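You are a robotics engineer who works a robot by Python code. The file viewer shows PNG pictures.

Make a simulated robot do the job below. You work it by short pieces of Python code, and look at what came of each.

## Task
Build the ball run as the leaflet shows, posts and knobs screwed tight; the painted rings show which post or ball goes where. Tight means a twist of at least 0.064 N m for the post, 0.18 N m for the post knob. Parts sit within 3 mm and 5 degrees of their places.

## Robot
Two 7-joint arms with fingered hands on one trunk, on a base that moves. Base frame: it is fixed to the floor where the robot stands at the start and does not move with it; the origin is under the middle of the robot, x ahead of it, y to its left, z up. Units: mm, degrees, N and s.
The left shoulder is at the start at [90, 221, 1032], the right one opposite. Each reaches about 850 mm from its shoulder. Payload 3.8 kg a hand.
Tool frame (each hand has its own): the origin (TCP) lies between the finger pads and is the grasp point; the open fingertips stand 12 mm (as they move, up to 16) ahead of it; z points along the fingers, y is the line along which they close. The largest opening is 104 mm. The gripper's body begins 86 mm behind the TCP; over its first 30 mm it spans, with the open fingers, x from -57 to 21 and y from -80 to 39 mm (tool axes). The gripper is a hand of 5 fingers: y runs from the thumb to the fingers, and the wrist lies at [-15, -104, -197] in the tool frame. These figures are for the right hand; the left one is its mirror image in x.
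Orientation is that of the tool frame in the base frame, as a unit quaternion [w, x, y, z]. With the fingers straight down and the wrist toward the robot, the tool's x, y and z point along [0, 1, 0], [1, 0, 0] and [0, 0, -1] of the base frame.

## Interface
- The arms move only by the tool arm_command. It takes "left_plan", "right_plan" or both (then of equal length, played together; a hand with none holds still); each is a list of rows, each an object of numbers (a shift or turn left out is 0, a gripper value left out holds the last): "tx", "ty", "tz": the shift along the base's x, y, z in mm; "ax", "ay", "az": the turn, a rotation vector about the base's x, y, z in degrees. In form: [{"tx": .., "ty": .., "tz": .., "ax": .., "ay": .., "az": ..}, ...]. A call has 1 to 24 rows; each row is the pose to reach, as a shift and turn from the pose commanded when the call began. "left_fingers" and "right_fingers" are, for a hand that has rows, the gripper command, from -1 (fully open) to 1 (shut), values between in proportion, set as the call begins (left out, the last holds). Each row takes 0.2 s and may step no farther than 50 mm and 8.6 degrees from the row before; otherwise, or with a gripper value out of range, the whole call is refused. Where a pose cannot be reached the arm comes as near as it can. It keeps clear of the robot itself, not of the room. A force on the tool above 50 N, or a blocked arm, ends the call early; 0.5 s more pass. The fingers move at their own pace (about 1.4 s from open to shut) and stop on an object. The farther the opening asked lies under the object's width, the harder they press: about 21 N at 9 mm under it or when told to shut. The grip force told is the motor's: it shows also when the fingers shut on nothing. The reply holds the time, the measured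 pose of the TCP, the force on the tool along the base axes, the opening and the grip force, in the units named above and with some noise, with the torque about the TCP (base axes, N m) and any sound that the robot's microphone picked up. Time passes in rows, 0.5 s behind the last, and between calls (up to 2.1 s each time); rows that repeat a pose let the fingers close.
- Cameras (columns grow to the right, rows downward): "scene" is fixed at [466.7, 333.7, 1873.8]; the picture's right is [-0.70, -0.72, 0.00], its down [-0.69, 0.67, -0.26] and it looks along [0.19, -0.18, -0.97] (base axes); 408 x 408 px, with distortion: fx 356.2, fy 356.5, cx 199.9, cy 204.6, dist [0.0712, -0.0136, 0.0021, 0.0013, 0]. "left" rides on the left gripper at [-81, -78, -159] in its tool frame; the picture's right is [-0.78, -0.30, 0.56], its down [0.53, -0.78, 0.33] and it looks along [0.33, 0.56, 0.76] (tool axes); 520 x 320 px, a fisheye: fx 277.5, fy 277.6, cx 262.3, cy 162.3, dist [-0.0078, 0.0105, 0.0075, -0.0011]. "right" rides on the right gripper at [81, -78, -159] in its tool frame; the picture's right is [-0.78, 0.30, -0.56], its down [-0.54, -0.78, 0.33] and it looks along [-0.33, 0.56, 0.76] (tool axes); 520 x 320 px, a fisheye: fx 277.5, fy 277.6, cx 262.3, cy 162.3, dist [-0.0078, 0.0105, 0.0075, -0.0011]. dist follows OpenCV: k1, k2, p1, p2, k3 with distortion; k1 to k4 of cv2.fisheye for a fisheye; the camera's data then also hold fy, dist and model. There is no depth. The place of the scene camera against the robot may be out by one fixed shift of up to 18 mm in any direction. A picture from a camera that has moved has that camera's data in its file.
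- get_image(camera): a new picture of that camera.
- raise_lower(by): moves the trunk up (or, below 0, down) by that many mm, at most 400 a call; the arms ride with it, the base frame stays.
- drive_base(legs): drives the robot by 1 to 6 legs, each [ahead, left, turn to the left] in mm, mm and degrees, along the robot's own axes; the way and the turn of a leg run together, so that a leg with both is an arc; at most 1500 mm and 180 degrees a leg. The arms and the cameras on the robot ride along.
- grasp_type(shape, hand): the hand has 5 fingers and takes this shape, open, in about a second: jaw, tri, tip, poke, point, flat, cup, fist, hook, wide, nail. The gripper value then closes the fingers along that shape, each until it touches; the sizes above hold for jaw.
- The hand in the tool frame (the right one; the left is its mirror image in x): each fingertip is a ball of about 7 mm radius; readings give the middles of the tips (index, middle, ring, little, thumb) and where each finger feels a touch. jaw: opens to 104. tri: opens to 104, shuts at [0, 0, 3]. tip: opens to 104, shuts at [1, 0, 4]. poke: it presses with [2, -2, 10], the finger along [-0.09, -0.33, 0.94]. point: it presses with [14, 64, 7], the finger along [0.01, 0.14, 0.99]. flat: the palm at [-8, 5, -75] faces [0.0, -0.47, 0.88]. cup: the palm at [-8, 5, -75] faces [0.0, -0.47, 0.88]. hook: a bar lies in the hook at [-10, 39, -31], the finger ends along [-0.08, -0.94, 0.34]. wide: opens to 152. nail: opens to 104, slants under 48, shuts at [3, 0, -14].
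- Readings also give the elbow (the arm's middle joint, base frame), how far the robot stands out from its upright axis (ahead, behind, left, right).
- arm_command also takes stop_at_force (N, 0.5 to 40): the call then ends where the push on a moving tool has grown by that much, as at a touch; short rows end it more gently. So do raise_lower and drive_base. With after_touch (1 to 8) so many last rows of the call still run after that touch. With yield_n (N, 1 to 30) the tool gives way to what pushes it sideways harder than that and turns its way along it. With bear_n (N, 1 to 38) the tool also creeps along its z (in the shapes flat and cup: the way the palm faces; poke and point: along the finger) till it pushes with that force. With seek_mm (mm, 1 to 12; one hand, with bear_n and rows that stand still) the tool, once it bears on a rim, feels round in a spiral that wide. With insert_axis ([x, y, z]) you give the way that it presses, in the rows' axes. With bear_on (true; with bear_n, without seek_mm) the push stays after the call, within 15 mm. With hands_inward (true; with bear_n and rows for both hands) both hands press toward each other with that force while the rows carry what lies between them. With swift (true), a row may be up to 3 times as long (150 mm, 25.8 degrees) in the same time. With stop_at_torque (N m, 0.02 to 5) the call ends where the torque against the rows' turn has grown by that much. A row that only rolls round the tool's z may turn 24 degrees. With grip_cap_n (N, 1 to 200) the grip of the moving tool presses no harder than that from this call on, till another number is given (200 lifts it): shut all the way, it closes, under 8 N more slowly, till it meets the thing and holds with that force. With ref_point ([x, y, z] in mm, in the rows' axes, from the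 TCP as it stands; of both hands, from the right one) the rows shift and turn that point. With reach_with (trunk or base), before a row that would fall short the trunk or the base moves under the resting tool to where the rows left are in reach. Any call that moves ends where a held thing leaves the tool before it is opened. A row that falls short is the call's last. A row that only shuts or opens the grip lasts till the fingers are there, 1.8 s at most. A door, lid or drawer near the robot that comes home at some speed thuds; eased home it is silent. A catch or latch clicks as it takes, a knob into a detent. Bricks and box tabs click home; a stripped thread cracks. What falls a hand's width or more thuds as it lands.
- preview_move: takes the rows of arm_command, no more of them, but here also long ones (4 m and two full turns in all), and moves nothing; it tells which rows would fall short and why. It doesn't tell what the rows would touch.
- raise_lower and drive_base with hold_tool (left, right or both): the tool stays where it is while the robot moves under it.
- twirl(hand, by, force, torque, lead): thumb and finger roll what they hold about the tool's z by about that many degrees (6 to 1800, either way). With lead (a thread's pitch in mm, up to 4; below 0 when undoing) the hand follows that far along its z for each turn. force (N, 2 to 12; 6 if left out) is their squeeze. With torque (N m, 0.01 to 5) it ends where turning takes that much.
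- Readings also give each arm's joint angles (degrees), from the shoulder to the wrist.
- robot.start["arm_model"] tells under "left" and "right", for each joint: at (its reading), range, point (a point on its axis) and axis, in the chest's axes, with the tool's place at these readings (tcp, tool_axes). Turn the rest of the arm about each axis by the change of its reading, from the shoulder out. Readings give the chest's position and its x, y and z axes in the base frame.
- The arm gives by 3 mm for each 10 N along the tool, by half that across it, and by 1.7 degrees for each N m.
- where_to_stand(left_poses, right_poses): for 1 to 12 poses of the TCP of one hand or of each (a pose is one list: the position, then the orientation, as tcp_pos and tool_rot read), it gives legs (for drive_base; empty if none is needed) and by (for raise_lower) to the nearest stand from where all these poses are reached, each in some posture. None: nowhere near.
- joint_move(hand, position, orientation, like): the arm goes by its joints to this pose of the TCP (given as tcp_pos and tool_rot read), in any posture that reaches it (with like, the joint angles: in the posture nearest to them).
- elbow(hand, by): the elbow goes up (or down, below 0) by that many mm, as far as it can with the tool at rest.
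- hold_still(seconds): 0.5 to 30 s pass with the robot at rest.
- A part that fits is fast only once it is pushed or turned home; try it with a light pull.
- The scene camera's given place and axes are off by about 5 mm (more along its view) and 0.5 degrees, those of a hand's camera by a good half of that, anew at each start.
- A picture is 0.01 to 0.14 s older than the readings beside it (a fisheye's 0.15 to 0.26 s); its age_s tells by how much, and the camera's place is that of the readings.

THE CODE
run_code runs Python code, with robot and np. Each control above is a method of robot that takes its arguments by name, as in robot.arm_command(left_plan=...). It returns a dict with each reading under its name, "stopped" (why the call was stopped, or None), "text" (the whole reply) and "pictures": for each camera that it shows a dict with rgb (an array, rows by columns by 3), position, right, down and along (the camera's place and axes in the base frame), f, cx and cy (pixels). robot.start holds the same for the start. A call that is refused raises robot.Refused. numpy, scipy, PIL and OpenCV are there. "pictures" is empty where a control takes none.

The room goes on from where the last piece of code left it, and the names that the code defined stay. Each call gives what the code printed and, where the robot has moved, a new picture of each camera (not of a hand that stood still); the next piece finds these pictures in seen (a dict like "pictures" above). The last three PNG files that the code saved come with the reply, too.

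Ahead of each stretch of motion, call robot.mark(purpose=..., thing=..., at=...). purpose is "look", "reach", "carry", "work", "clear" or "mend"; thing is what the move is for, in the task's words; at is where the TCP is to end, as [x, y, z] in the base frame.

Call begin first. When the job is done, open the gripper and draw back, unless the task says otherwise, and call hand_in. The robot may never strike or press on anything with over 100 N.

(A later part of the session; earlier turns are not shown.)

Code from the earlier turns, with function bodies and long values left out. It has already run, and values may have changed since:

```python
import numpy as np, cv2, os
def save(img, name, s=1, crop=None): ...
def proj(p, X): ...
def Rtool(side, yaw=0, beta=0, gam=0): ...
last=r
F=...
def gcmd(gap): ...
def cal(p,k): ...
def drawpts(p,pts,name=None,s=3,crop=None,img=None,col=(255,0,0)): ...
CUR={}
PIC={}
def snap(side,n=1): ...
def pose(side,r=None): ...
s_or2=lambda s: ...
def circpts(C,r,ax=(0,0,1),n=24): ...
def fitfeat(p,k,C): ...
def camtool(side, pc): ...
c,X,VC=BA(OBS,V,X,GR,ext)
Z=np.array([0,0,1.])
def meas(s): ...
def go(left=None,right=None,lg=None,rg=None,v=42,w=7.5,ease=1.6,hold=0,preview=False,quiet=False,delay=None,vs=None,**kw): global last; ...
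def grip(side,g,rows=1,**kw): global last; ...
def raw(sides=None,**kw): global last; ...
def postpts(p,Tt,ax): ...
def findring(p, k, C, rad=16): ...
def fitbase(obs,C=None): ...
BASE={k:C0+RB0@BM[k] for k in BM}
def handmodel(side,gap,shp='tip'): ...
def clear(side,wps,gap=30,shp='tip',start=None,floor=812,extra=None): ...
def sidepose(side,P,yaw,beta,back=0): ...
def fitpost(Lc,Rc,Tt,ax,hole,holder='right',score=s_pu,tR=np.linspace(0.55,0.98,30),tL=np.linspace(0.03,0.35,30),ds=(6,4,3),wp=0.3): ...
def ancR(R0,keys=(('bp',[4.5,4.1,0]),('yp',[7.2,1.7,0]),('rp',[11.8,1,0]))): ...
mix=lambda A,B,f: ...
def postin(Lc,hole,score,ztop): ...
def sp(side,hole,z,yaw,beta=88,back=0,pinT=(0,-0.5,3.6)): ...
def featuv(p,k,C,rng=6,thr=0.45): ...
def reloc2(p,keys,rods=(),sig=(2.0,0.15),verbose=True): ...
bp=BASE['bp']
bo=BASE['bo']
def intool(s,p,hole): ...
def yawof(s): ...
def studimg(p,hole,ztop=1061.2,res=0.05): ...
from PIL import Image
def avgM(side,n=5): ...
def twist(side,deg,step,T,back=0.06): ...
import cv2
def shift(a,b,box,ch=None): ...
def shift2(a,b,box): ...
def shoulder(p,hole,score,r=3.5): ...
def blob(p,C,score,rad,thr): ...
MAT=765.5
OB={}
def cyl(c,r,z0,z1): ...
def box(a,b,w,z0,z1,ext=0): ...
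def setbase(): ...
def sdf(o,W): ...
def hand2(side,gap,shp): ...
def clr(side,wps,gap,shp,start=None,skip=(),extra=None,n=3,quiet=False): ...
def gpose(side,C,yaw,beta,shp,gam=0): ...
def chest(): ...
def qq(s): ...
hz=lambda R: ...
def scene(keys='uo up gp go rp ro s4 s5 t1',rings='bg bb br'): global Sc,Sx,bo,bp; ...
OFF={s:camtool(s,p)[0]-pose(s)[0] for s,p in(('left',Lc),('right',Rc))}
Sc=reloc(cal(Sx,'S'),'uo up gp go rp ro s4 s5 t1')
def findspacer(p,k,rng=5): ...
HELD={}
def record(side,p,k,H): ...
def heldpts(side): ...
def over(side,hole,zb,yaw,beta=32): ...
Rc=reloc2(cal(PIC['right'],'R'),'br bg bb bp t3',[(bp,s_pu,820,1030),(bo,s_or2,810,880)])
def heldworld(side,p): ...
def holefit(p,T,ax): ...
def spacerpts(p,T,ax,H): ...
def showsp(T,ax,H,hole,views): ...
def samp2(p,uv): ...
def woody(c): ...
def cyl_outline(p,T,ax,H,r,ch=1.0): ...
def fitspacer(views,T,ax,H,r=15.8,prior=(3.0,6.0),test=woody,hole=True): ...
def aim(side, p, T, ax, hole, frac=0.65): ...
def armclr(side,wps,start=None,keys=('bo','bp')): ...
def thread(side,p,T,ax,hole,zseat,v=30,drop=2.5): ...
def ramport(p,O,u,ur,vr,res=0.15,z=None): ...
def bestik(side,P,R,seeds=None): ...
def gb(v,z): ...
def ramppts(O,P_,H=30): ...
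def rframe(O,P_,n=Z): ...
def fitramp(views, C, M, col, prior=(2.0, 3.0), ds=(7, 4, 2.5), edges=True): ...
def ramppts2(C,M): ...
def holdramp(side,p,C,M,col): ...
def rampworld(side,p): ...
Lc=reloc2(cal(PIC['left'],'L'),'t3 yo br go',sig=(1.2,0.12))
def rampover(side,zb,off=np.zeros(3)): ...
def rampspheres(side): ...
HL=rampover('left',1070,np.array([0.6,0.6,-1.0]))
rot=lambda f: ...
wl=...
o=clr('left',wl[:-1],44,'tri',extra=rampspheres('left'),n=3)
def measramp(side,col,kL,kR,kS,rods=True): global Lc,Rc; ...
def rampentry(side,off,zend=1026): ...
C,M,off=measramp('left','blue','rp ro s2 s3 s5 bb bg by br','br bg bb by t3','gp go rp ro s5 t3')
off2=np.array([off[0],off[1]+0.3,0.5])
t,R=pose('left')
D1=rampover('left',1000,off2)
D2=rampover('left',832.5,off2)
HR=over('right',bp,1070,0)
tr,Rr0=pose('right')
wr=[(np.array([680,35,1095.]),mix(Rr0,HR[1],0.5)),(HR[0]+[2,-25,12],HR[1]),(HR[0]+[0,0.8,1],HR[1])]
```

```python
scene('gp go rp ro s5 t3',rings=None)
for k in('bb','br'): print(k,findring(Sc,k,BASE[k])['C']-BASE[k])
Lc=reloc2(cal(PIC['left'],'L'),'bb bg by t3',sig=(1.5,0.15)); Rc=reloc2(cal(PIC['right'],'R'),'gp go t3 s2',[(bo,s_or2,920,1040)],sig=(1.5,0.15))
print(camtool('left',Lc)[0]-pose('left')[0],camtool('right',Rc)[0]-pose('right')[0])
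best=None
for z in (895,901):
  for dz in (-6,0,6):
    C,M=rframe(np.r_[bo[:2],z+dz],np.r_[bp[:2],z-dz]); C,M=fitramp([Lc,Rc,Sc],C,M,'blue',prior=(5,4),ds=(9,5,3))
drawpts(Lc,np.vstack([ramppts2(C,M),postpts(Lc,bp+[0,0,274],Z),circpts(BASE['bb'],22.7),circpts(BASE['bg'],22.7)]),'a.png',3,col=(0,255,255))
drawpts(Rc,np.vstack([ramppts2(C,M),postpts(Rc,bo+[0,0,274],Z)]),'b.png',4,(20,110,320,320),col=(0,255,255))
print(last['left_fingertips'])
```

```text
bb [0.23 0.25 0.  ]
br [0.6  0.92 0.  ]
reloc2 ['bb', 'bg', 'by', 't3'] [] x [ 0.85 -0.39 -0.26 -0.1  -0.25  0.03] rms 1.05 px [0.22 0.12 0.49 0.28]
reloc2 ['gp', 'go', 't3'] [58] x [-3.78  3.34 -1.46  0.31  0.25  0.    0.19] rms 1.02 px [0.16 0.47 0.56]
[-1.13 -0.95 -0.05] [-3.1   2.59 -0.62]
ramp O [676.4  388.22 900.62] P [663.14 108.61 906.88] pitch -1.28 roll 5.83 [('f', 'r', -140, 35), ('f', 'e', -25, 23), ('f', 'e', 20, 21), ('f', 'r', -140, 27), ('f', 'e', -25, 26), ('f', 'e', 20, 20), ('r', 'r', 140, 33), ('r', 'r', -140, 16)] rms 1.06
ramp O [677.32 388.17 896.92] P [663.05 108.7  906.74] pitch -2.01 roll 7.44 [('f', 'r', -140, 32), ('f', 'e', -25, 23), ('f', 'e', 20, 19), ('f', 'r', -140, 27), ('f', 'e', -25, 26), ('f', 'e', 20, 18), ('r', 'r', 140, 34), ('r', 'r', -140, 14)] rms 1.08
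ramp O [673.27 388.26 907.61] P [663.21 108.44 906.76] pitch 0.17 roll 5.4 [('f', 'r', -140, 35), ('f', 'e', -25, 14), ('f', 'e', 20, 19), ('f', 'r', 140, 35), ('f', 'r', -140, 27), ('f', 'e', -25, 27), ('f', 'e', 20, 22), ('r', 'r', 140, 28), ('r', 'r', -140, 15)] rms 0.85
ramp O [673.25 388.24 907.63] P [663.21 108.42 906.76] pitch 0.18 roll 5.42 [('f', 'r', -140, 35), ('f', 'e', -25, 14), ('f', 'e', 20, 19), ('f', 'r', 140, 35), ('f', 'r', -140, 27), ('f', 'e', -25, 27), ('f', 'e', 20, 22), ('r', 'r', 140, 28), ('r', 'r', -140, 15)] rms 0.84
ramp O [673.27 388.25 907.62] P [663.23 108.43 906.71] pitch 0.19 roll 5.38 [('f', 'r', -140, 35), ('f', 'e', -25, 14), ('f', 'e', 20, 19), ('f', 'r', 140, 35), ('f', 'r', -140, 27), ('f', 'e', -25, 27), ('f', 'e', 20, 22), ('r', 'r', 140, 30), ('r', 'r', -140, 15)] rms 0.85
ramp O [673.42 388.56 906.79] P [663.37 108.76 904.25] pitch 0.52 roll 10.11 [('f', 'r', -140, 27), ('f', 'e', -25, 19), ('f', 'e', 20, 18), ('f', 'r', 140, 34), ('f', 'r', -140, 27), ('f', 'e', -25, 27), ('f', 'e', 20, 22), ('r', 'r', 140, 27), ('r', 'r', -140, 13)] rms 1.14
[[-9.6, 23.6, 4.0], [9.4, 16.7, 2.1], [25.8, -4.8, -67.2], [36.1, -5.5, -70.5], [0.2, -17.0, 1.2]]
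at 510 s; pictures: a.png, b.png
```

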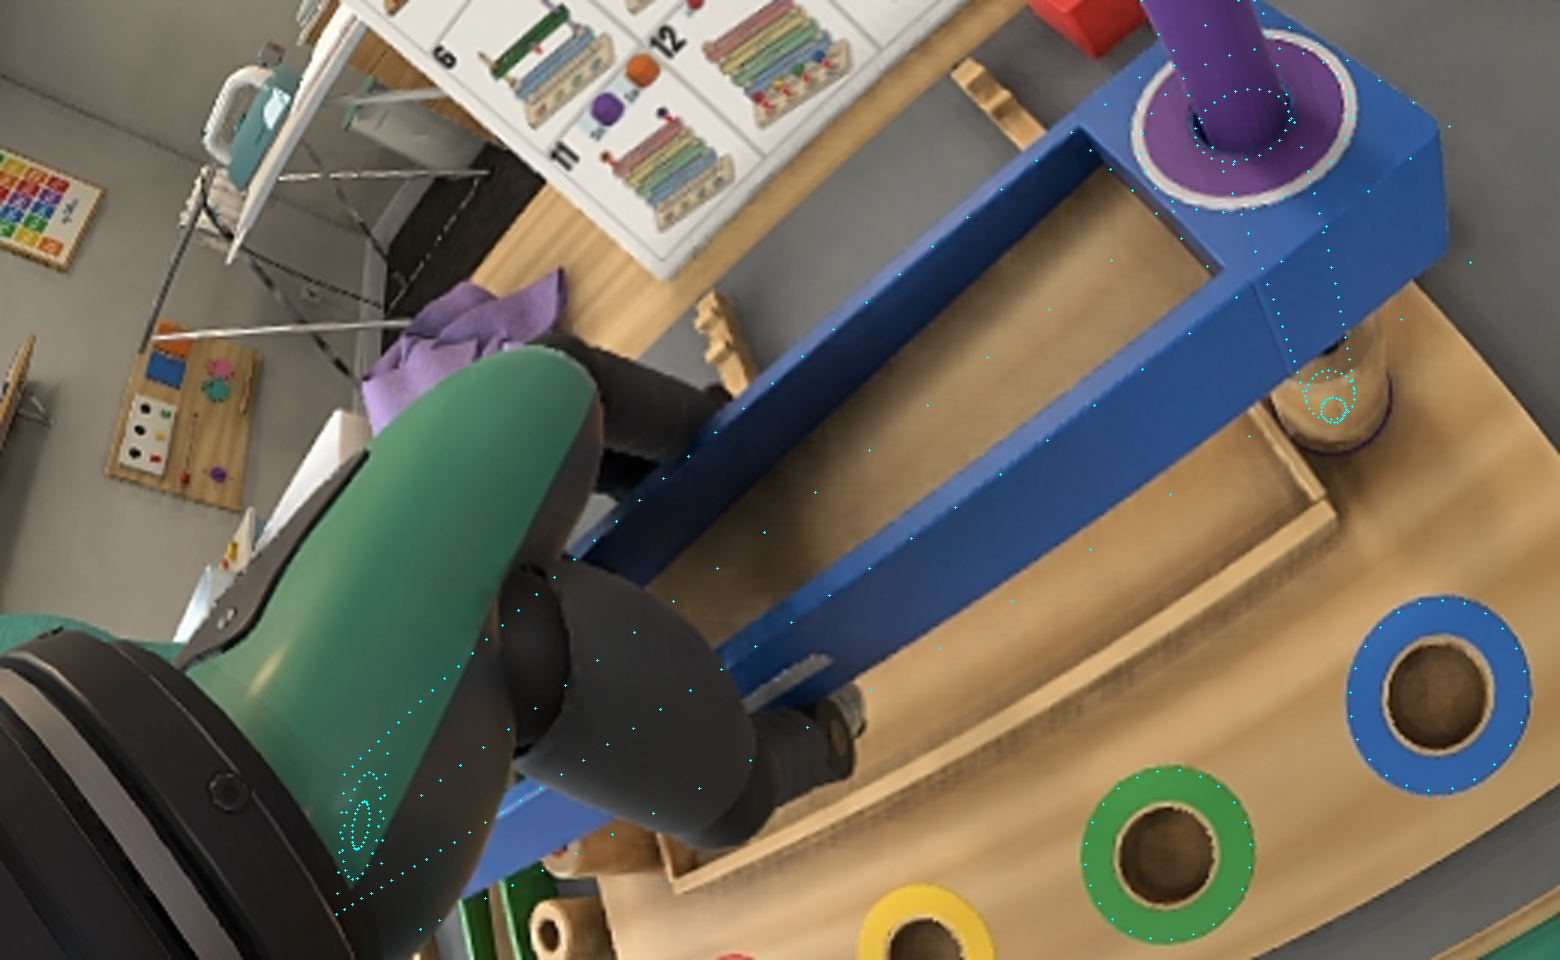

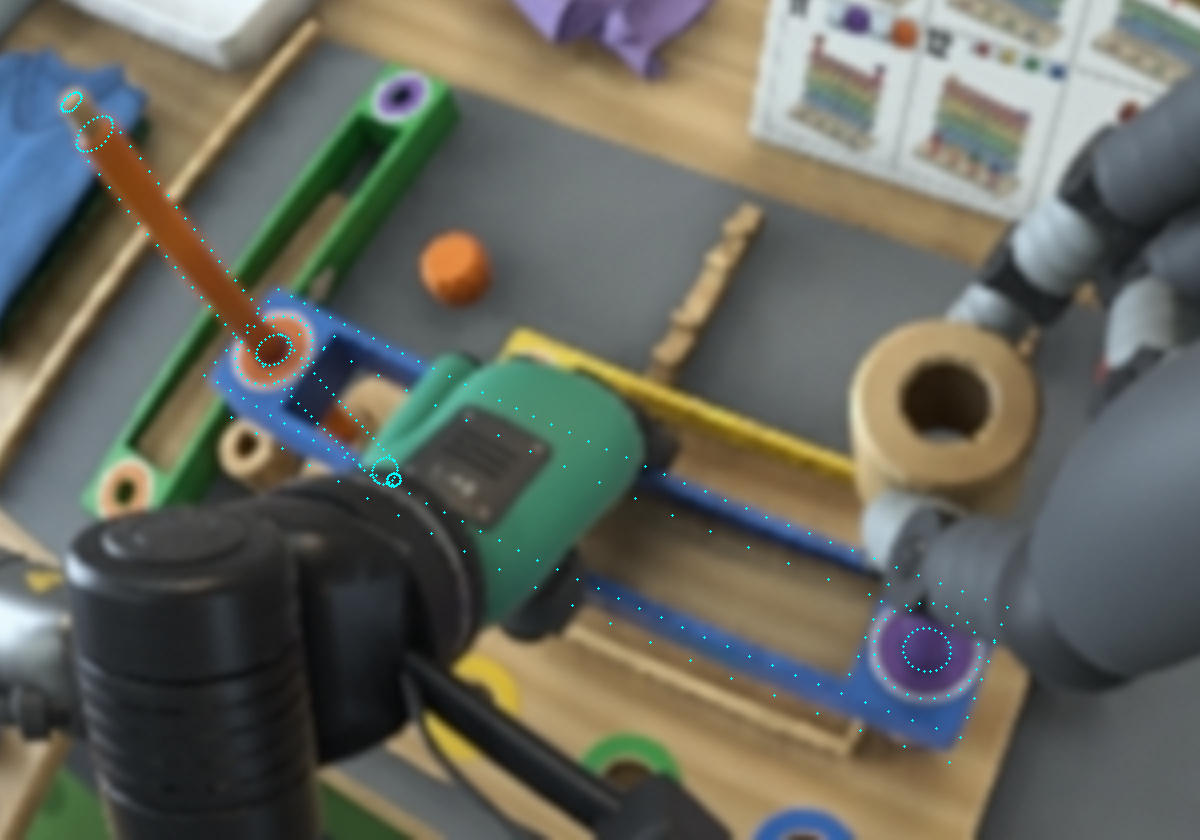

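```python
robot.mark(purpose='mend',thing='blue ramp',at=[float(x) for x in pose('left')[0]+[-2,0,-36]])
r=raw(left_plan=[dict(tx=-2.0,ty=-0.5,tz=0)]+[dict(tx=-2.2,ty=-0.5,tz=-4.5*i) for i in range(1,9)],stop_at_force=7)
print(r['left_fingertips'])
snap('left',3); save(PIC['left']['rgb'],'l.png',s=2)
```

```text
stopped: None | clock 512.5
  left [662.5, 241.9, 827.3] [-0.041, 0.718, 0.694, 0.04] F [-5.6, -0.5, 5.3] M [0.16, -0.34, 0.39] gap 30.9 grip 15.5 
     q [85.8, 32.6, -87.5, 108.5, 39.4, -83.9, 74.0] elbow [455.9, 555.7, 1038.6]
   > left_touch: [[-10.4, 28.4, -14.4], [9.4, 28.3, -13.2], [28.6, 25.0, -41.5], -, [-0.1, -22.3, -16.4]]
   > right_touch: [[-0.1, 13.7, 3.8], -, -, -, [1.3, -16.3, 3.3]]
   > left joints allow a turn about the tool's z of: [210.0, -120.0]
  at left [662.8  240.41 826.67]
[[-9.6, 23.6, 4.0], [8.5, 16.3, 1.2], [25.8, -4.8, -67.2], [36.1, -5.5, -70.5], [0.2, -18.1, 2.0]]
at 513 s; pictures: scene, left, l.png
```

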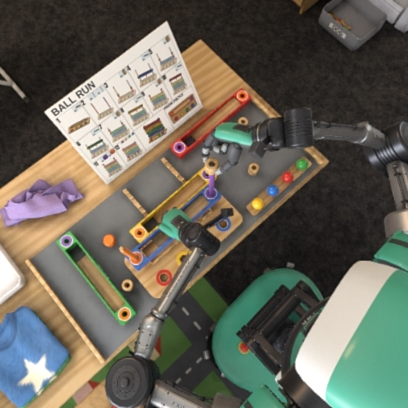

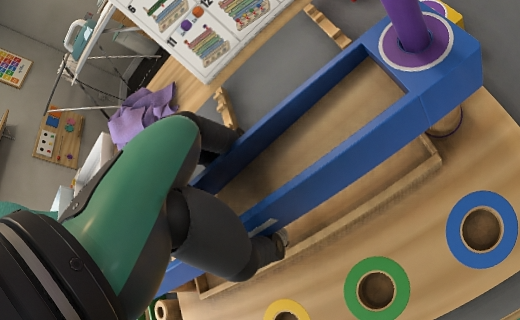

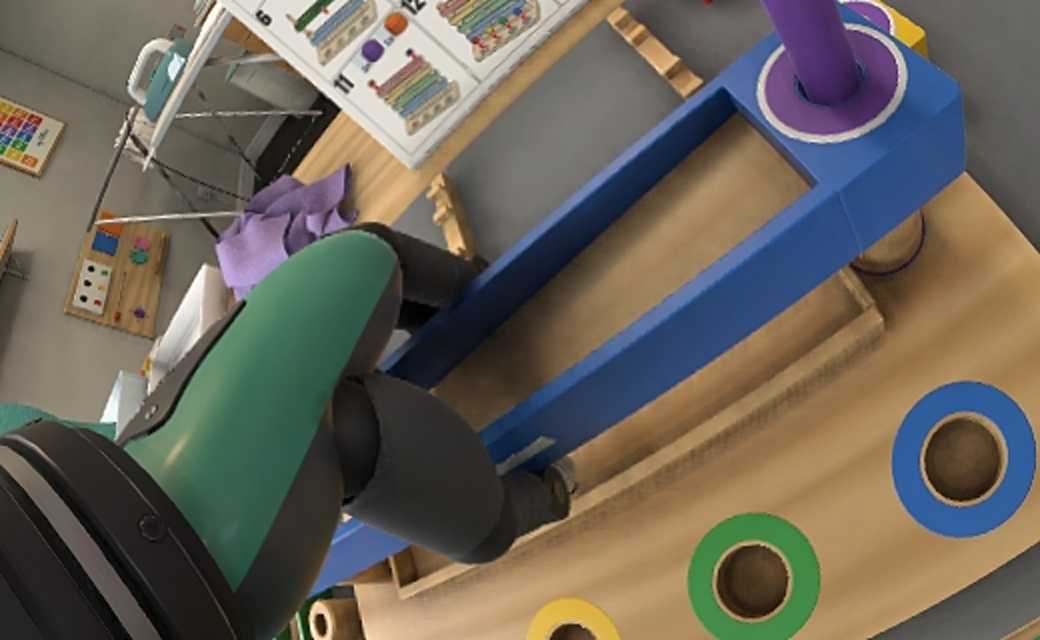

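```python
robot.mark(purpose='clear',thing='blue ramp',at=[float(x) for x in pose('left')[0]+[0,0,70]])
r=grip('left',gcmd(70),rows=2)
CUR['left']=meas('left')
snap('left',3); snap('right',3); scene('gp go rp ro s5 t3',rings=None)
Lc=reloc2(cal(PIC['left'],'L'),'bb bg',sig=(1.5,0.15)); Rc=reloc2(cal(PIC['right'],'R'),'gp go t3 s2',sig=(1.2,0.12))
for k in('bb','br'): print(k,findring(Sc,k,BASE[k])['C']-BASE[k])
C,M=fitramp([Lc,Rc,Sc],*rframe(np.r_[bo[:2],861],np.r_[bp[:2],861]),'blue',prior=(5,2),ds=(9,5,3))
drawpts(Lc,np.vstack([ramppts2(C,M),postpts(Lc,bp+[0,0,274],Z),circpts(BASE['bb'],22.7),circpts(BASE['bg'],22.7)]),'a.png',3,col=(0,255,255))
```

```text
stopped: None | clock 515.3
  left [658.0, 240.5, 828.6] [-0.039, 0.713, 0.698, 0.044] F [-9.9, -0.8, 3.4] M [0.06, -0.26, 0.3] gap 68.9 grip 0.1 
     q [85.7, 32.6, -87.6, 109.4, 38.6, -85.1, 75.2] elbow [452.7, 553.8, 1037.7]
   > left_mean force: [-4.21, -0.39, 0.24]
   > left_touch: [-, -, [28.6, 31.2, -33.0], -, -]
   > right_mean force: [0.16, -0.14, -0.04]
   > right_touch: [[-0.7, 14.8, 3.7], -, -, -, [0.9, -15.7, 2.8]]
   > left joints allow a turn about the tool's z of: [210.0, -120.0]
   tips [[-9.3, 42.5, 4.3], [8.5, 42.4, 4.6], [24.5, -9.1, -56.5], [35.8, -7.8, -62.2], [0.2, -43.3, 3.9]]
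reloc2 ['bb', 'bg'] [] x [ 2.54  0.99  1.85 -0.08  0.01 -0.11] rms 0.81 px [0.13 0.14]
reloc2 ['gp', 'go', 't3'] [] x [ 0.16 -0.02  0.49 -0.    0.01  0.01] rms 0.68 px [0.11 0.22 0.35]
bb [1.13 0.03 0.  ]
br [2.28 1.15 0.  ]
ramp O [676.77 387.34 864.32] P [667.51 107.54 859.11] pitch 1.07 roll 0.34 [('f', 'r', -140, 34), ('f', 'e', -25, 6), ('f', 'e', 20, 19), ('f', 'r', 140, 34), ('f', 'r', -140, 32), ('f', 'e', -25, 28), ('f', 'e', 20, 22), ('r', 'r', 140, 33), ('r', 'r', -140, 24)] rms 1.01
at 516 s; pictures: scene, left, a.png
```

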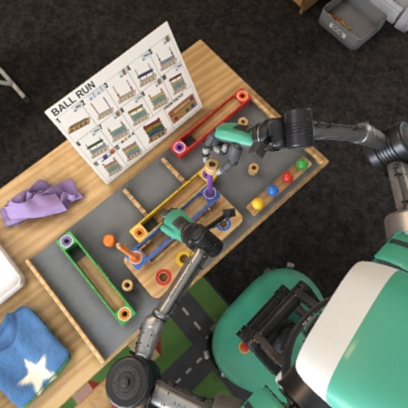

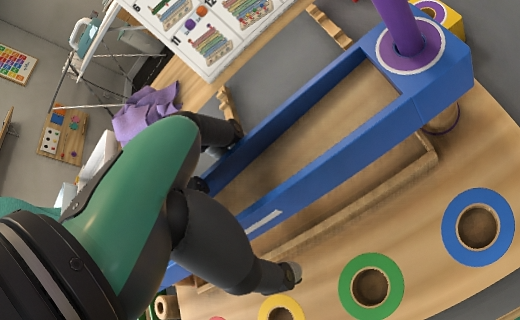

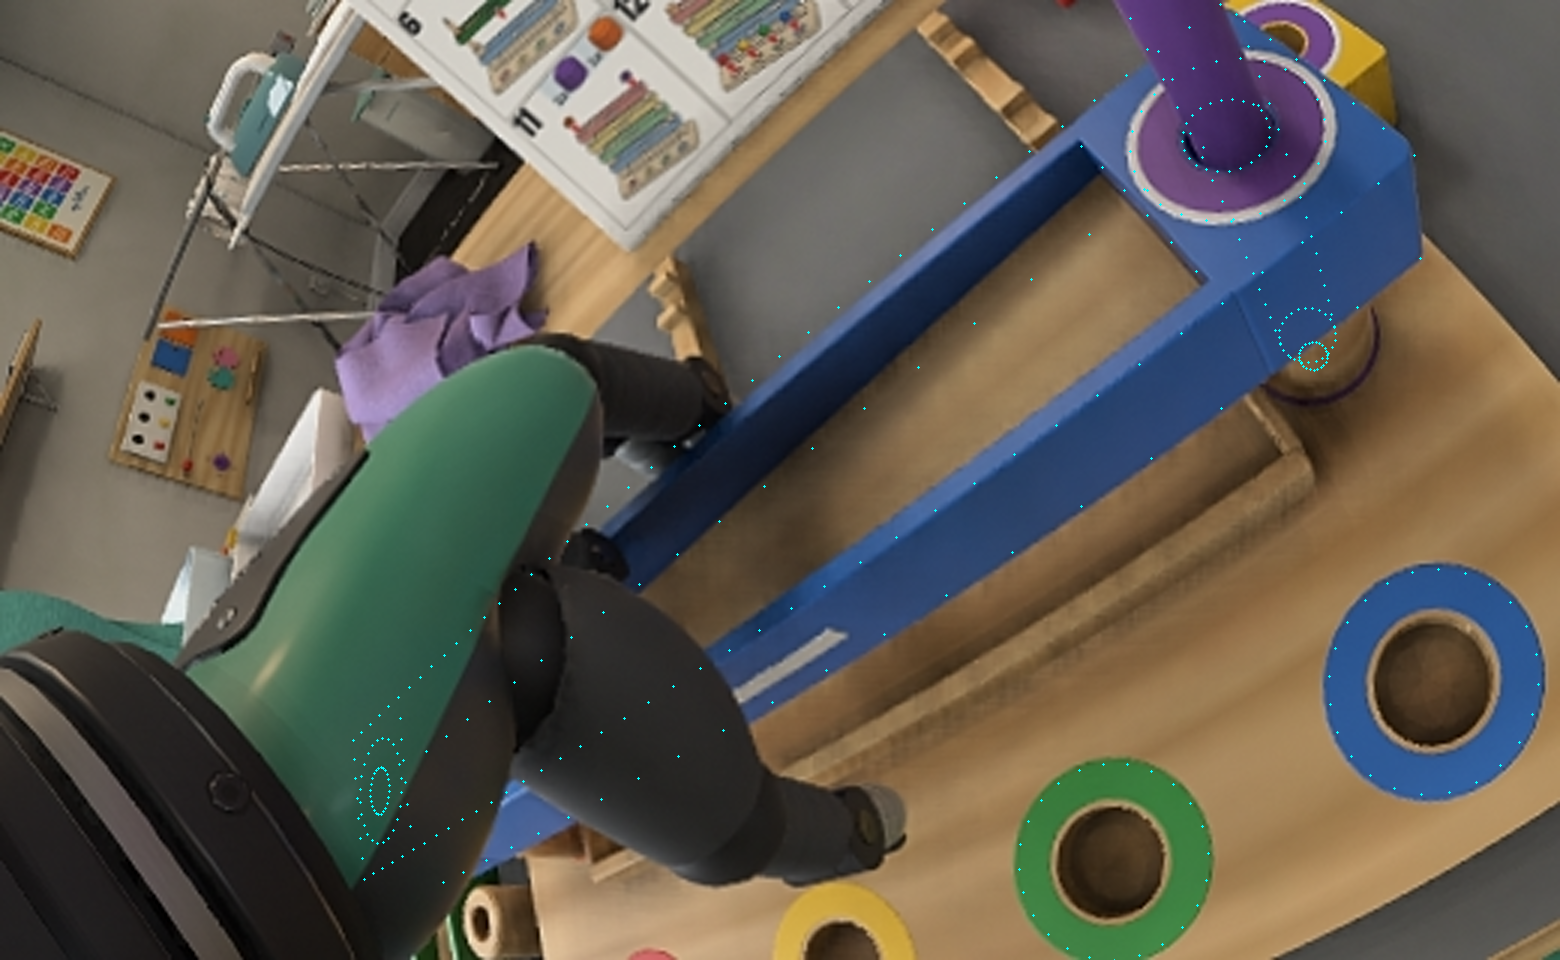

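```python
r=raw(left_plan=[dict(tx=-2.5,tz=1.5),dict(tx=-5,tz=4),dict(tx=-6,tz=8),dict(tx=-5,tz=16),dict(tx=-2,tz=32),dict(tx=1,tz=55),dict(tx=3,tz=72),dict(tx=3,tz=72)])
CUR['left']=meas('left')
snap('left',3); snap('right',3); scene('gp go rp ro s5 t3',rings='bb br')
Lc=reloc2(cal(PIC['left'],'L'),'bb bg by br t3 rp',sig=(1.5,0.15)); Rc=reloc2(cal(PIC['right'],'R'),'gp go t3 s2',sig=(1.2,0.12))
C,M=fitramp([Lc,Rc,Sc],*rframe(np.r_[bo[:2],861],np.r_[bp[:2],861]),'blue',prior=(5,2),ds=(9,5,3))
drawpts(Lc,np.vstack([ramppts2(C,M),postpts(Lc,bp+[0,0,274],Z),circpts(BASE['bb'],22.7),circpts(BASE['bg'],22.7)]),'a.png',3,col=(0,255,255))
```

```text
stopped: None | clock 517.8
  left [668.8, 241.4, 897.2] [-0.045, 0.72, 0.691, 0.035] F [0.1, -0.3, 0.4] M [0.01, -0.04, 0.0] gap 68.9 grip 0.0 
     q [91.3, 32.5, -81.7, 108.9, 47.5, -89.3, 69.3] elbow [461.3, 555.4, 1065.5]
   > right_touch: [[0.7, 14.2, 3.7], -, -, -, [1.2, -15.5, 3.0]]
   > left joints allow a turn about the tool's z of: [170.0, -60.0]
  at left [669.48 240.49 896.82]
   bb [0.25 0.91] 0.11 48
   br [1.35 1.17] 0.18 29
base moved [ 0.79  0.68 -0.26] rms 0.06 bo [673.53 387.67 787.24] bp [663.93 107.88 787.26] yaw -1.96
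reloc2 ['bb', 'bg', 'by', 't3', 'rp'] [] x [ 0.47  1.35 -0.37 -0.01 -0.03 -0.07] rms 1.46 px [0.27 0.3  1.09 0.05 0.17]
reloc2 ['gp'] [] x [-0.62 -0.77 -0.44  0.09 -0.09  0.04] rms 0.52 px [0.05]
ramp O [673.75 387.79 862.11] P [664.62 107.94 861.35] pitch 0.16 roll -1.11 [('f', 'r', 140, 23), ('f', 'r', -140, 34), ('f', 'e', -25, 30), ('f', 'e', 20, 29), ('f', 'r', 140, 8), ('f', 'r', -140, 35), ('f', 'e', -25, 27), ('f', 'e', 20, 21), ('r', 'r', 140, 35), ('r', 'r', -140, 33)] rms 0.66
at 518 s; pictures: scene, left, a.png
```

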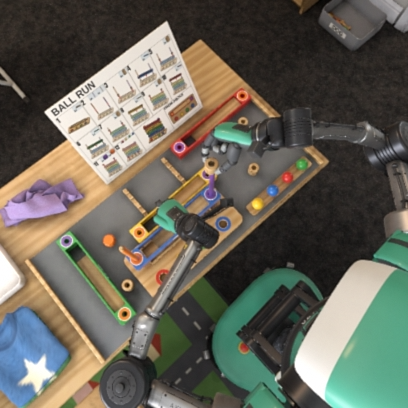

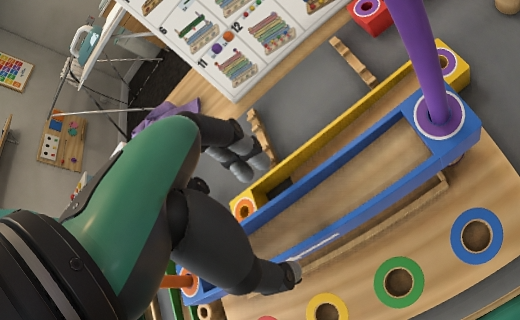

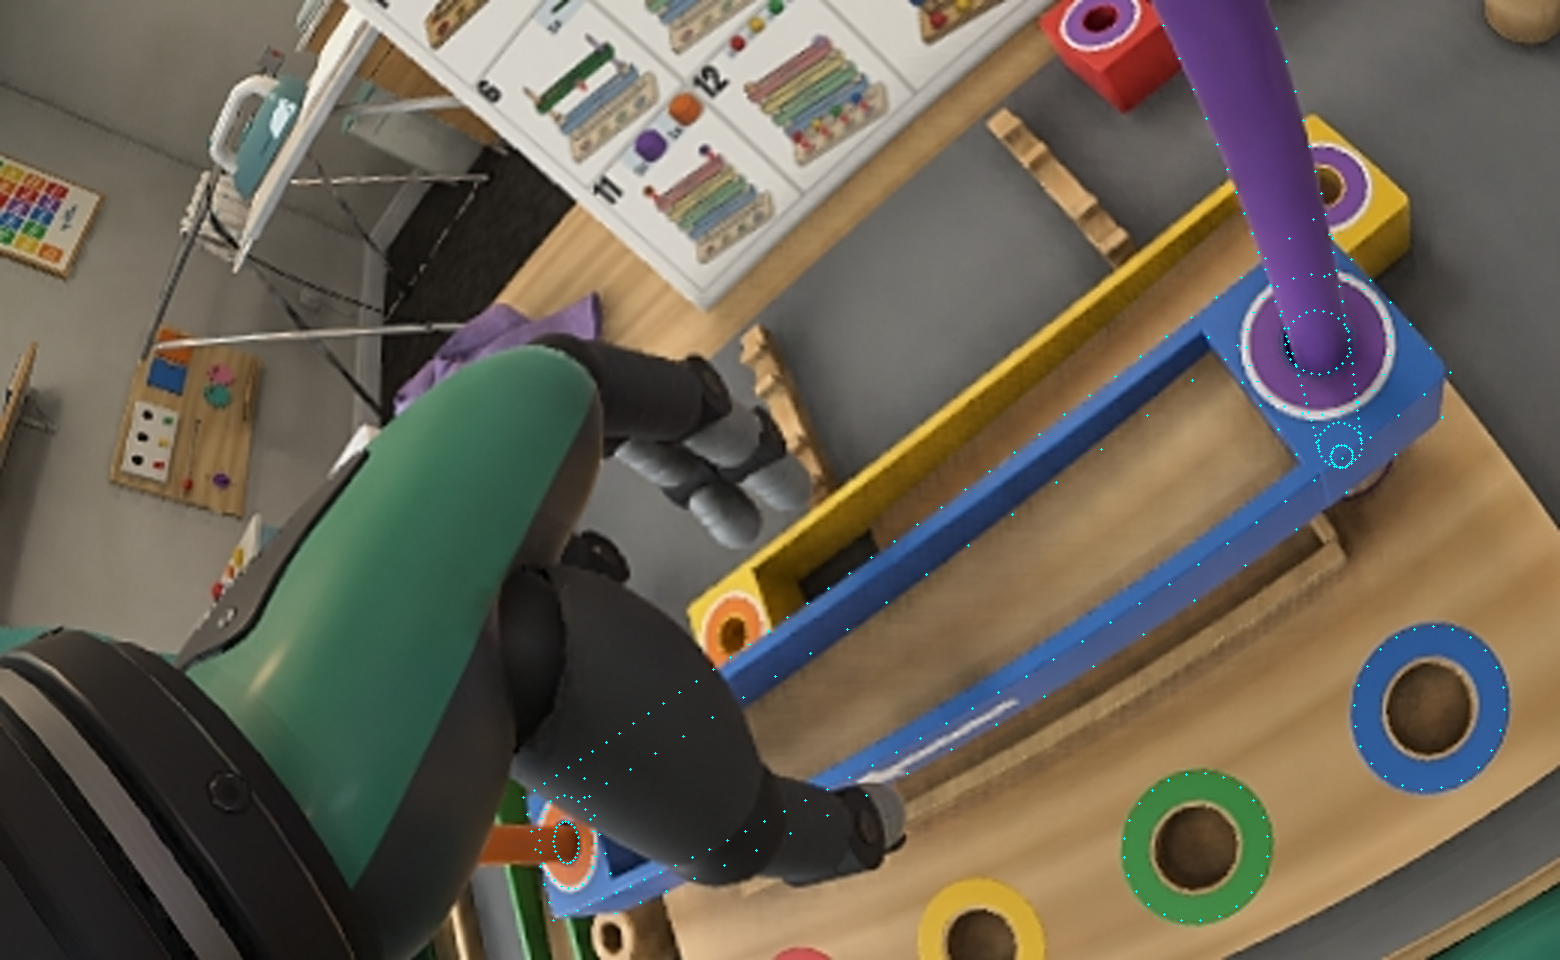

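```python
Rc=reloc2(cal(PIC['right'],'R'),'gp go s2 s4 rp',[(bo,s_or2,900,1040)],sig=(1.2,0.12)); print(camtool('right',Rc)[0]-pose('right')[0])
T,ax=fitspacer([Rc],*heldworld('right',Rc),31,prior=(1.5,5)); print('bottom-post',(T-ax*31-bp)[:2]); showsp(T,ax,31,bp,[Rc])
OB['blue']=box(bo,bp,50,831.3,861.5,20)
for k in('go','gp'):
    f=fitfeat(Sc,k,X[k]); print(k,f['C']-X[k],f['res'])
ug=X['go']-X['gp']; ug/=np.linalg.norm(ug); vg=np.cross(ug,Z); print(vg)
yawg=np.degrees(np.arctan2(vg[1],vg[0])); Rg_=Rtool('left',yawg,-14); Cgg=(X['go']+X['gp'])/2+ug*11
GG=(np.r_[Cgg[:2],785.5]-Rg_@np.array([0,0,3.5]),Rg_)
t,R=pose('left')
wl=[(np.array([670,262,1040.]),Rtool('left',5,-4)),(np.array([690,380,1125.]),Rtool('left',25,-4)),(np.array([728,520,1060.]),Rtool('left',60,-10)),(GG[0]+[4,14,120],Rg_),(GG[0]+[0,0,36],Rg_)]
clr('left',wl+[GG],64,'tri',n=5); armclr('left',wl+[GG])
r=go(left=wl+[GG],preview=True)
```

```text
reloc2 ['gp'] [60] x [-0.63 -1.44  0.93  0.1  -0.1  -0.01  0.22] rms 0.62 px [0.26]
[ 2.13  0.78 -1.05]
top [ 666.26  110.14 1100.72] tilt [0.83 1.24] bottom [ 665.81  109.47 1069.73] r 15.74 [(28, True)] rms 0.81
bottom-post [1.87 1.59]
go [-0.   -1.01  0.  ] 0.18887621801537868
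gp [-0.09 -0.69  0.  ] 0.1078702570538308
[ 0.04  1.   -0.  ]
left green 6 @0.99 [-8, 39, 4] | mat 10 @1.00 [-8, 39, 4] | bo 20 @0.96 [15, -104, -197] | blue 26 @0.00 [-8, 39, 4] | base 38 @1.00 [0, -46, -11]
left forearm 6 bo 1.0 joint margin 7 ik err 0.0
20 rows; every row is in reach
at 518 s; pictures: scene, a.png
```

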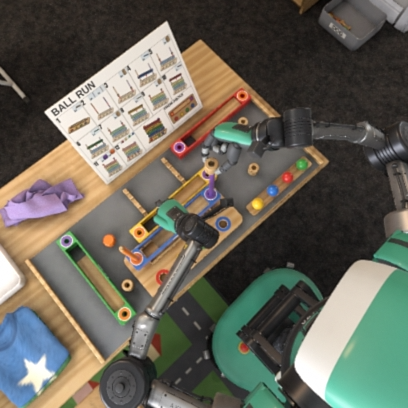

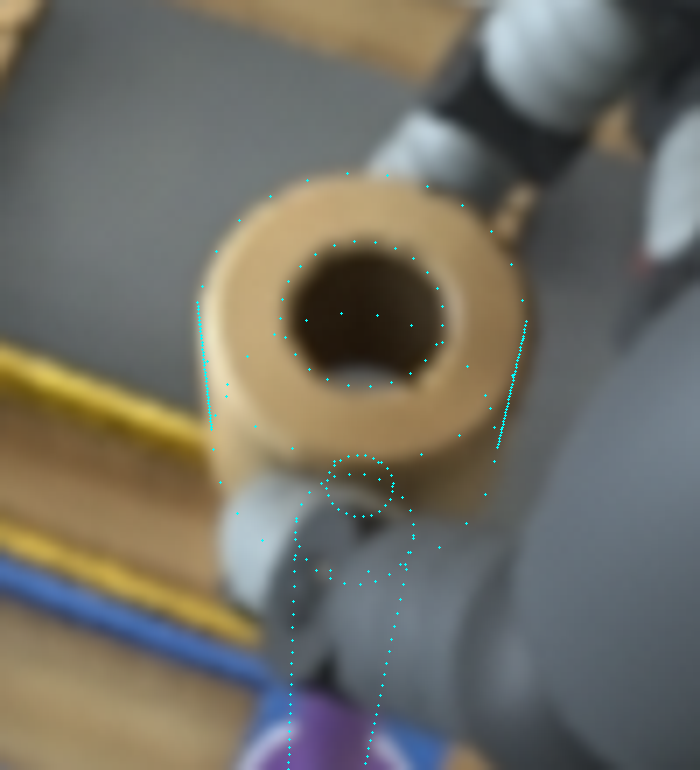

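```python
for k in('go','gp'): X[k]=np.r_[fitfeat(Sc,k,X[k])['C'][:2],795.6]
OB['green']=box(X['go'],X['gp'],50,MAT,795.6,20)
F['Lo']=F['Lp']=F['yo']; X['Lo']=np.r_[bo[:2],861.5]; X['Lp']=np.r_[bp[:2],861.5]
Rc=reloc2(cal(PIC['right'],'R'),'gp go s2 Lo Lp',[(bo,s_or2,900,1040)],sig=(1.2,0.12)); print(camtool('right',Rc)[0]-pose('right')[0])
T,ax=fitspacer([Rc],*heldworld('right',Rc),31,prior=(1.5,5)); f=holefit(Sc,T,ax); print('scene',f and (f['C']-T,f['res']),'bottom-post',(T-ax*31-bp)[:2])
ug=X['go']-X['gp']; ug/=np.linalg.norm(ug); vg=np.cross(ug,Z); Cgg=(X['go']+X['gp'])/2+ug*11
GG=(np.r_[(Cgg+vg*20)[:2],785.5]-Rg_@np.array([0,0,3.5]),Rg_)
wl=[(np.array([670,262,1040.]),Rtool('left',3,-2)),(np.array([690,385,1122.]),Rtool('left',15,0)),(np.array([728,545,1040.]),Rtool('left',55,-8)),(GG[0]+[2,12,100],Rg_)]
clr('left',wl+[GG],100,'tri',n=5); armclr('left',wl+[GG])
r=go(left=wl+[GG],preview=True)
```

```text
reloc2 ['gp', 'Lp'] [60] x [-1.1  -0.58  1.08  0.04 -0.04  0.19  0.21] rms 0.66 px [0.33 0.24]
[ 1.26  0.87 -1.77]
top [ 665.41  110.22 1100.  ] tilt [0.81 1.19] bottom [ 664.97  109.58 1069.01] r 15.74 [(28, True)] rms 0.81
scene (array([ 2.39,  0.25, -0.04]), np.float64(0.20331673299584452)) bottom-post [1.03 1.7 ]
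left green 3 @0.98 [0, -57, 3] | mat 10 @1.00 [-8, 57, 4] | bo 27 @1.00 [15, -104, -197] | rimL 31 @0.99 [-8, 57, 4] | blue 37 @0.00 [-8, 57, 4]
left forearm 22 bo 1.0 joint margin 8 ik err 0.0
21 rows; every row is in reach
at 518 s; pictures: scene
```

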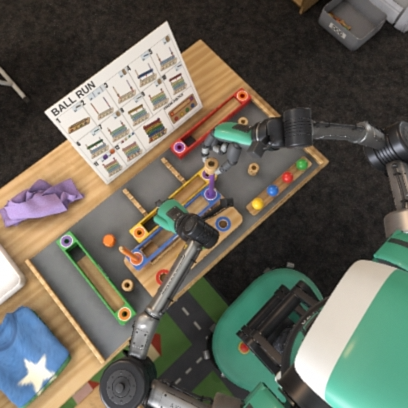

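```python
robot.mark(purpose='carry',thing='short spacer',at=[float(bp[0]),float(bp[1]),887.])
def entry(side,p,T,ax,hole):
    H=HELD[side]['H']; at=aim(side,p,T,ax,hole,frac=0.7); zb=(T-ax*H)[2]
    r=go(**{side:[at(min(zb-1,1064),H),at(1046,H),at(1033,H-8)]},v=5,ease=1.0,stop_at_force=3.5)
    return None if r['stopped'] else at
at=entry('right',Rc,T+[0.7,0,0],ax,bp)
if at:
    r=go(right=[at(1005,15),at(864,15)],left=wl,lg=gcmd(100),vs={'right':(25,5)},delay={'right':5},hold=1)
    snap('left',3); snap('right',3); save(PIC['left']['rgb'],'l.png',s=2); save(PIC['right']['rgb'],'r.png',s=2)
```

```text
stopped: None | clock 520.6
  right [663.3, 105.5, 1058.3] [-0.194, 0.678, 0.679, 0.203] F [0.2, -0.2, -1.0] M [-0.02, 0.04, 0.02] gap 25.0 grip 8.1 
     q [79.4, 52.0, -45.8, 117.3, 70.8, -75.5, 68.7] elbow [396.0, -238.5, 1053.0]
   > right_touch: [[-0.1, 13.8, 4.3], -, -, -, [1.5, -15.8, 2.1]]
   > right joints allow a turn about the tool's z of: [150.0, -200.0]
  at right [ 663.37  104.75 1057.53] err [-0.12 -0.07  0.57] [-0.16  0.1  -0.1 ]
stopped: None | clock 525.5
  left [725.3, 545.6, 891.2] [-0.122, 0.02, 0.992, 0.003] F [0.4, -0.3, 0.0] M [0.01, 0.0, -0.01] gap 96.1 grip 0.0 
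     q [103.3, 36.0, -98.5, 63.7, 65.5, -110.6, 105.9] elbow [452.5, 574.8, 1108.9]
  right [662.8, 105.2, 890.9] [-0.194, 0.677, 0.679, 0.207] F [0.8, -0.2, 0.1] M [0.01, 0.03, 0.0] gap 24.3 grip 8.0 
     q [59.0, 57.7, -53.8, 120.4, 53.4, -54.3, 69.9] elbow [347.8, -253.5, 1000.2]
   > right_touch: [[0.3, 14.3, 3.7], -, -, -, [1.7, -15.4, 3.5]]
   > left joints allow a turn about the tool's z of: [170.0, -30.0]
   > right joints allow a turn about the tool's z of: [120.0, -210.0]
  at left [726.27 545.39 889.76] err [-0.67  0.31  0.86] [0.02 0.01 0.12]
  at right [663.18 105.07 888.98] err [-0.28  0.29  1.01] [ 0.01 -0.04 -0.11]
at 526 s; pictures: scene, right, left, l.png, r.png
```

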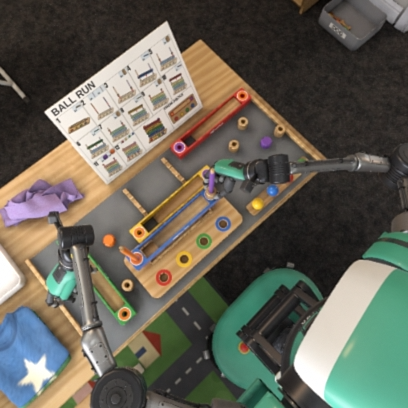

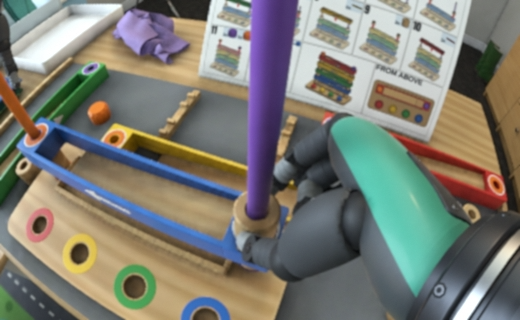

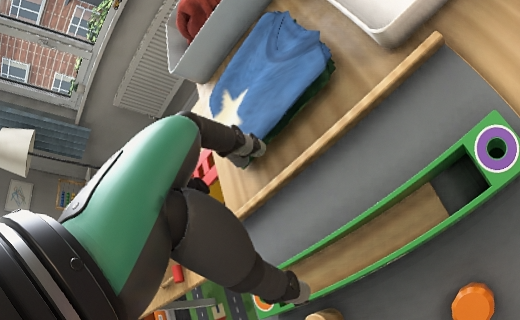

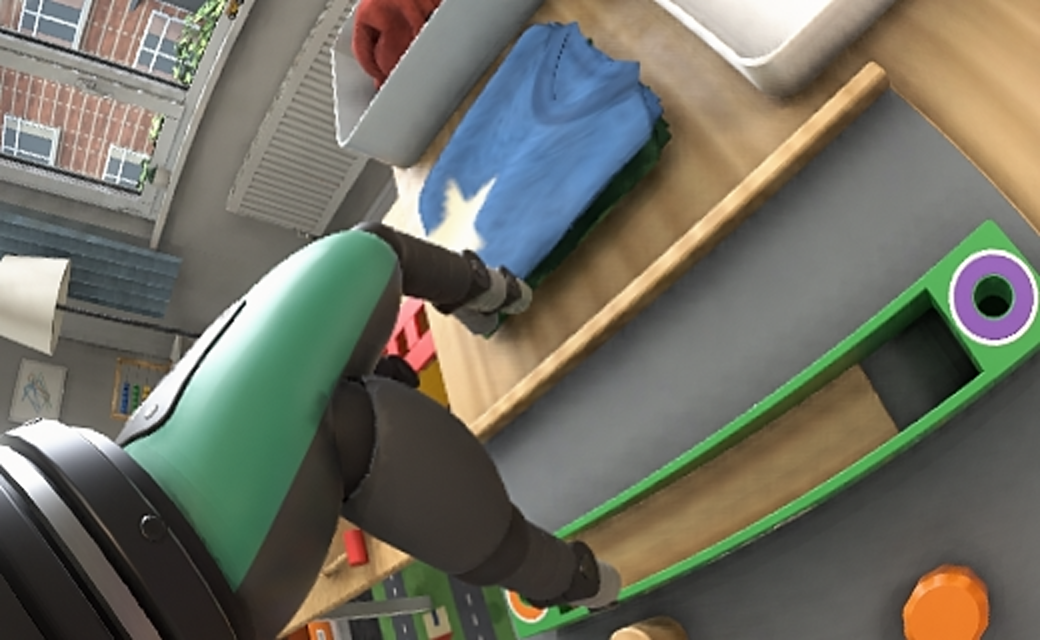

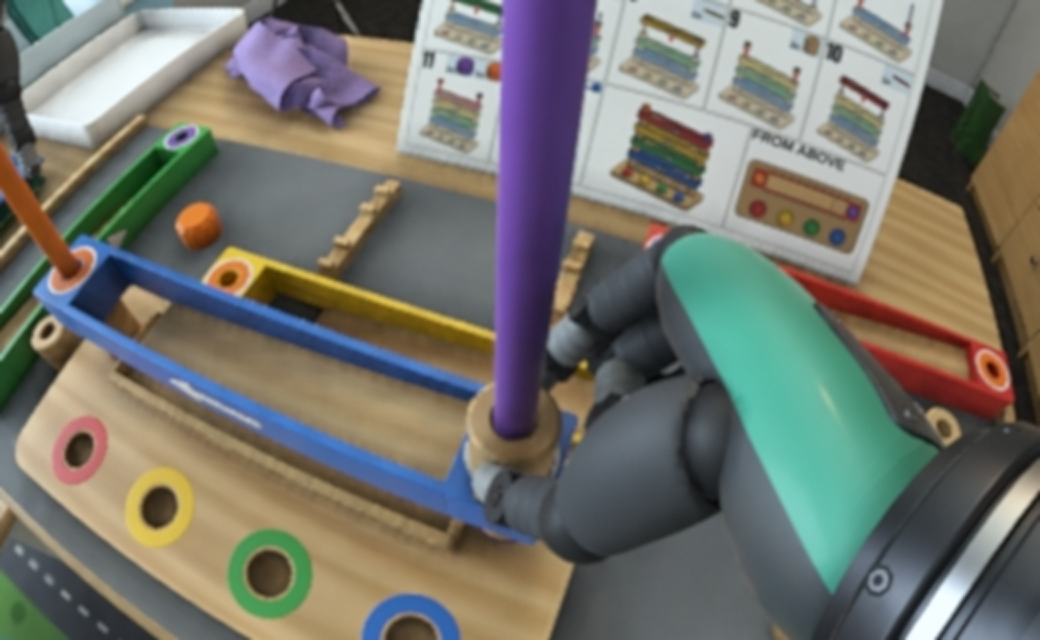

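```python
_h2=hand2
def hand2(side,gap,shp):
    S=_h2(side,gap,shp); g=gap/2+7; k=np.clip((75-g)/42,0.35,1.05); xs=[0] if shp=='tip' else [8.5,-9]; s=1 if side=='right' else -1
    return np.vstack([S,[[s*x,g+a*k,z,r] for x in xs for a,z,r in((9,-2.6,7.5),(18,-9,8.5),(19,-22,9))]])
OB['sp1']=cyl(bp,16,787,892.5); scene('gp go rp ro s5 t3',rings=None); f=findspacer(Sc,'s3'); f=findspacer(Sc,'s4')
Lc=reloc2(cal(PIC['left'],'L'),'gp',sig=(1.2,0.1)); OFF['left']=camtool('left',Lc)[0]-pose('left')[0]; print(OFF['left'],last['left_fingertips'])
drawpts(Lc,ramppts(X['go'],X['gp']),'a.png',2,col=(0,255,255))
for yaw in (-40,-20,20,30,40,50):
    P=gpose('right',X['s3']-[0,0,11],yaw,32,'tip'); o=clr('right',[],46,'tip',start=P,skip=('s3','mat'),quiet=True); print(yaw,[(a[1],round(a[0])) for a in o[:3]])
GR=gpose('right',X['s3']-[0,0,11],35,32,'tip'); tr,Rr0=pose('right')
wr=[(tr+[3,-45,12],Rr0),(GR[0]+[-12,22,80],mix(Rr0,GR[1],0.8)),(GR[0]+[0,0,38],GR[1])]
clr('right',wr,46,'tip',n=4); armclr('right',wr+[GR])
GG=(np.r_[(Cgg+vg*18.5)[:2],786.5]-Rg_@np.array([0,0,3.5]),Rg_)
clr('left',[GG],96,'tri',n=4)
```

```text
s3 seen off by (array([ 0.3, -0.1,  0. ]), np.float64(6.8), np.float64(0.1), 48)
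s4 seen off by (array([-0.2,  0.2,  0. ]), np.float64(6.7), np.float64(0.21), 48)
reloc2 ['gp'] [] x [-0.15 -0.24  0.16  0.   -0.01 -0.01] rms 0.1 px [0.01]
[-0.16  0.55  0.11] [[-9.1, 55.4, 4.3], [9.1, 56.5, 3.6], [25.0, -6.7, -55.0], [35.8, -8.3, -61.0], [-0.4, -58.3, 2.3]]
-40 [('mat', 12), ('s4', 14), ('kp', 24)]
-20 [('s4', 10), ('mat', 12), ('red', 32)]
20 [('s4', 6), ('mat', 12), ('red', 27)]
30 [('s4', 9), ('mat', 12), ('red', 21)]
40 [('mat', 12), ('red', 15), ('s4', 16)]
50 [('red', 11), ('mat', 12), ('s4', 25)]
right sp1 6 @0.00 [0, 30, 4] | bp 12 @0.00 [-9, 12, -27] | blue 18 @0.00 [0, -30, 3] | s3 23 @1.00 [0, -30, 3]
right forearm 116 s5 1.0 joint margin 24 ik err 0.0
left green 3 @0.92 [0, -55, 3] | mat 11 @1.00 [-8, 55, 4] | bo 27 @1.00 [15, -104, -197] | rimL 27 @1.00 [-8, 64, -9]
at 526 s; pictures: a.png
```

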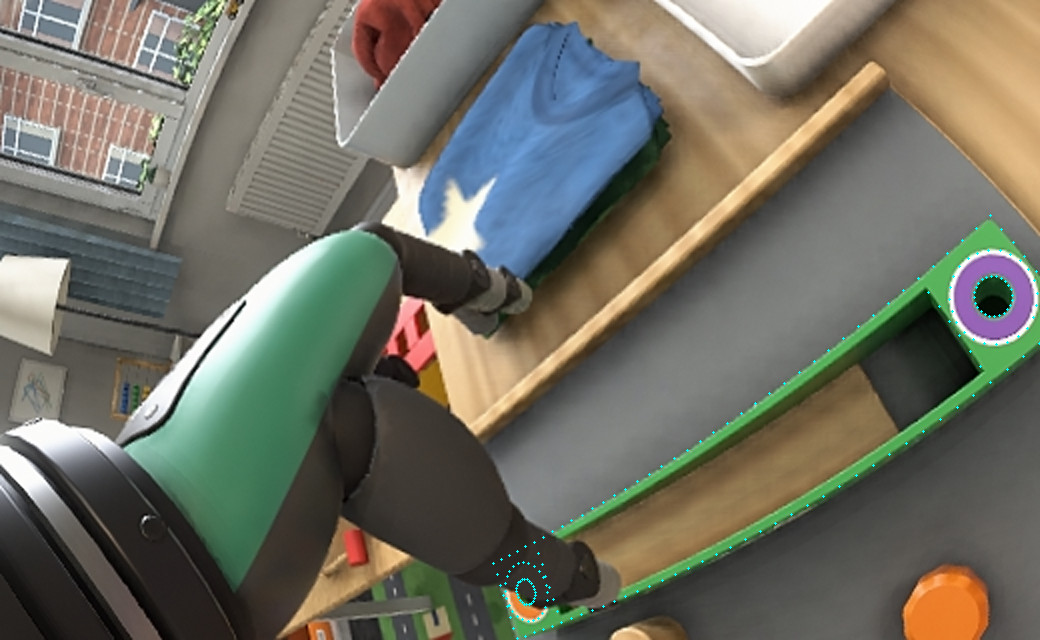

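```python
GR=gpose('right',X['s3']-[0,0,11],40,32,'tip'); wr=[(tr+[3,-45,12],Rr0),(GR[0]+[-12,22,80],mix(Rr0,GR[1],0.8)),(GR[0]+[0,0,38],GR[1])]
robot.mark(purpose='reach',thing='green ramp',at=[float(x) for x in GG[0]])
r=go(right=wr,left=[(GG[0]+[0,0,25]-OFF['left'],Rg_),(GG[0]-OFF['left'],Rg_)],rg=gcmd(46),vs={'left':(16,5)},delay={'right':2},hold=1)
snap('left',3); snap('right',3)
Rc=reloc2(cal(PIC['right'],'R'),'yp rp s2 bb',sig=(1.2,0.12)); f=findspacer(Rc,'s3'); OFF['right']=camtool('right',Rc)[0]-pose('right')[0]; print(OFF['right'])
save(PIC['left']['rgb'],'l.png',s=2); drawpts(Rc,circpts(X['s3'],15.5),'a.png',2,col=(0,255,255))
```

```text
stopped: None | clock 528.5
  left [723.4, 531.2, 788.7] [-0.122, 0.02, 0.992, 0.003] F [-0.7, -0.1, 0.2] M [-0.01, 0.02, -0.01] gap 96.1 grip 0.2 
     q [92.6, 32.0, -98.2, 59.2, 62.4, -102.8, 110.7] elbow [460.5, 553.4, 1060.0]
  right [747.5, -80.4, 825.2] [-0.25, 0.407, 0.871, 0.115] F [0.7, -0.5, 0.1] M [0.02, -0.01, -0.01] gap 44.8 grip 0.0 
     q [71.4, 40.3, -47.6, 45.9, 105.1, -80.6, -35.5] elbow [420.9, -193.2, 1004.6]
   > left joints allow a turn about the tool's z of: [160.0, -30.0]
   > right joints allow a turn about the tool's z of: [130.0, -10.0]
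  at left [724.88 530.76 789.29] err [-0.15 -0.27 -0.5 ] [0.03 0.02 0.08]
  at right [747.71 -81.25 825.69] err [ 0.38 -0.32 -0.66] [-0.07  0.07 -0.01]
reloc2 ['yp', 'rp', 's2', 'bb'] [] x [-1.16 -1.56  0.36  0.12 -0.04 -0.11] rms 0.65 px [0.1  0.17 0.01 0.02]
s3 seen off by (array([-0.1,  0.2,  0. ]), np.float64(7.7), np.float64(0.29), 48)
[ 0.77  1.08 -0.23]
at 528 s; pictures: scene, right, left, l.png, a.png
```

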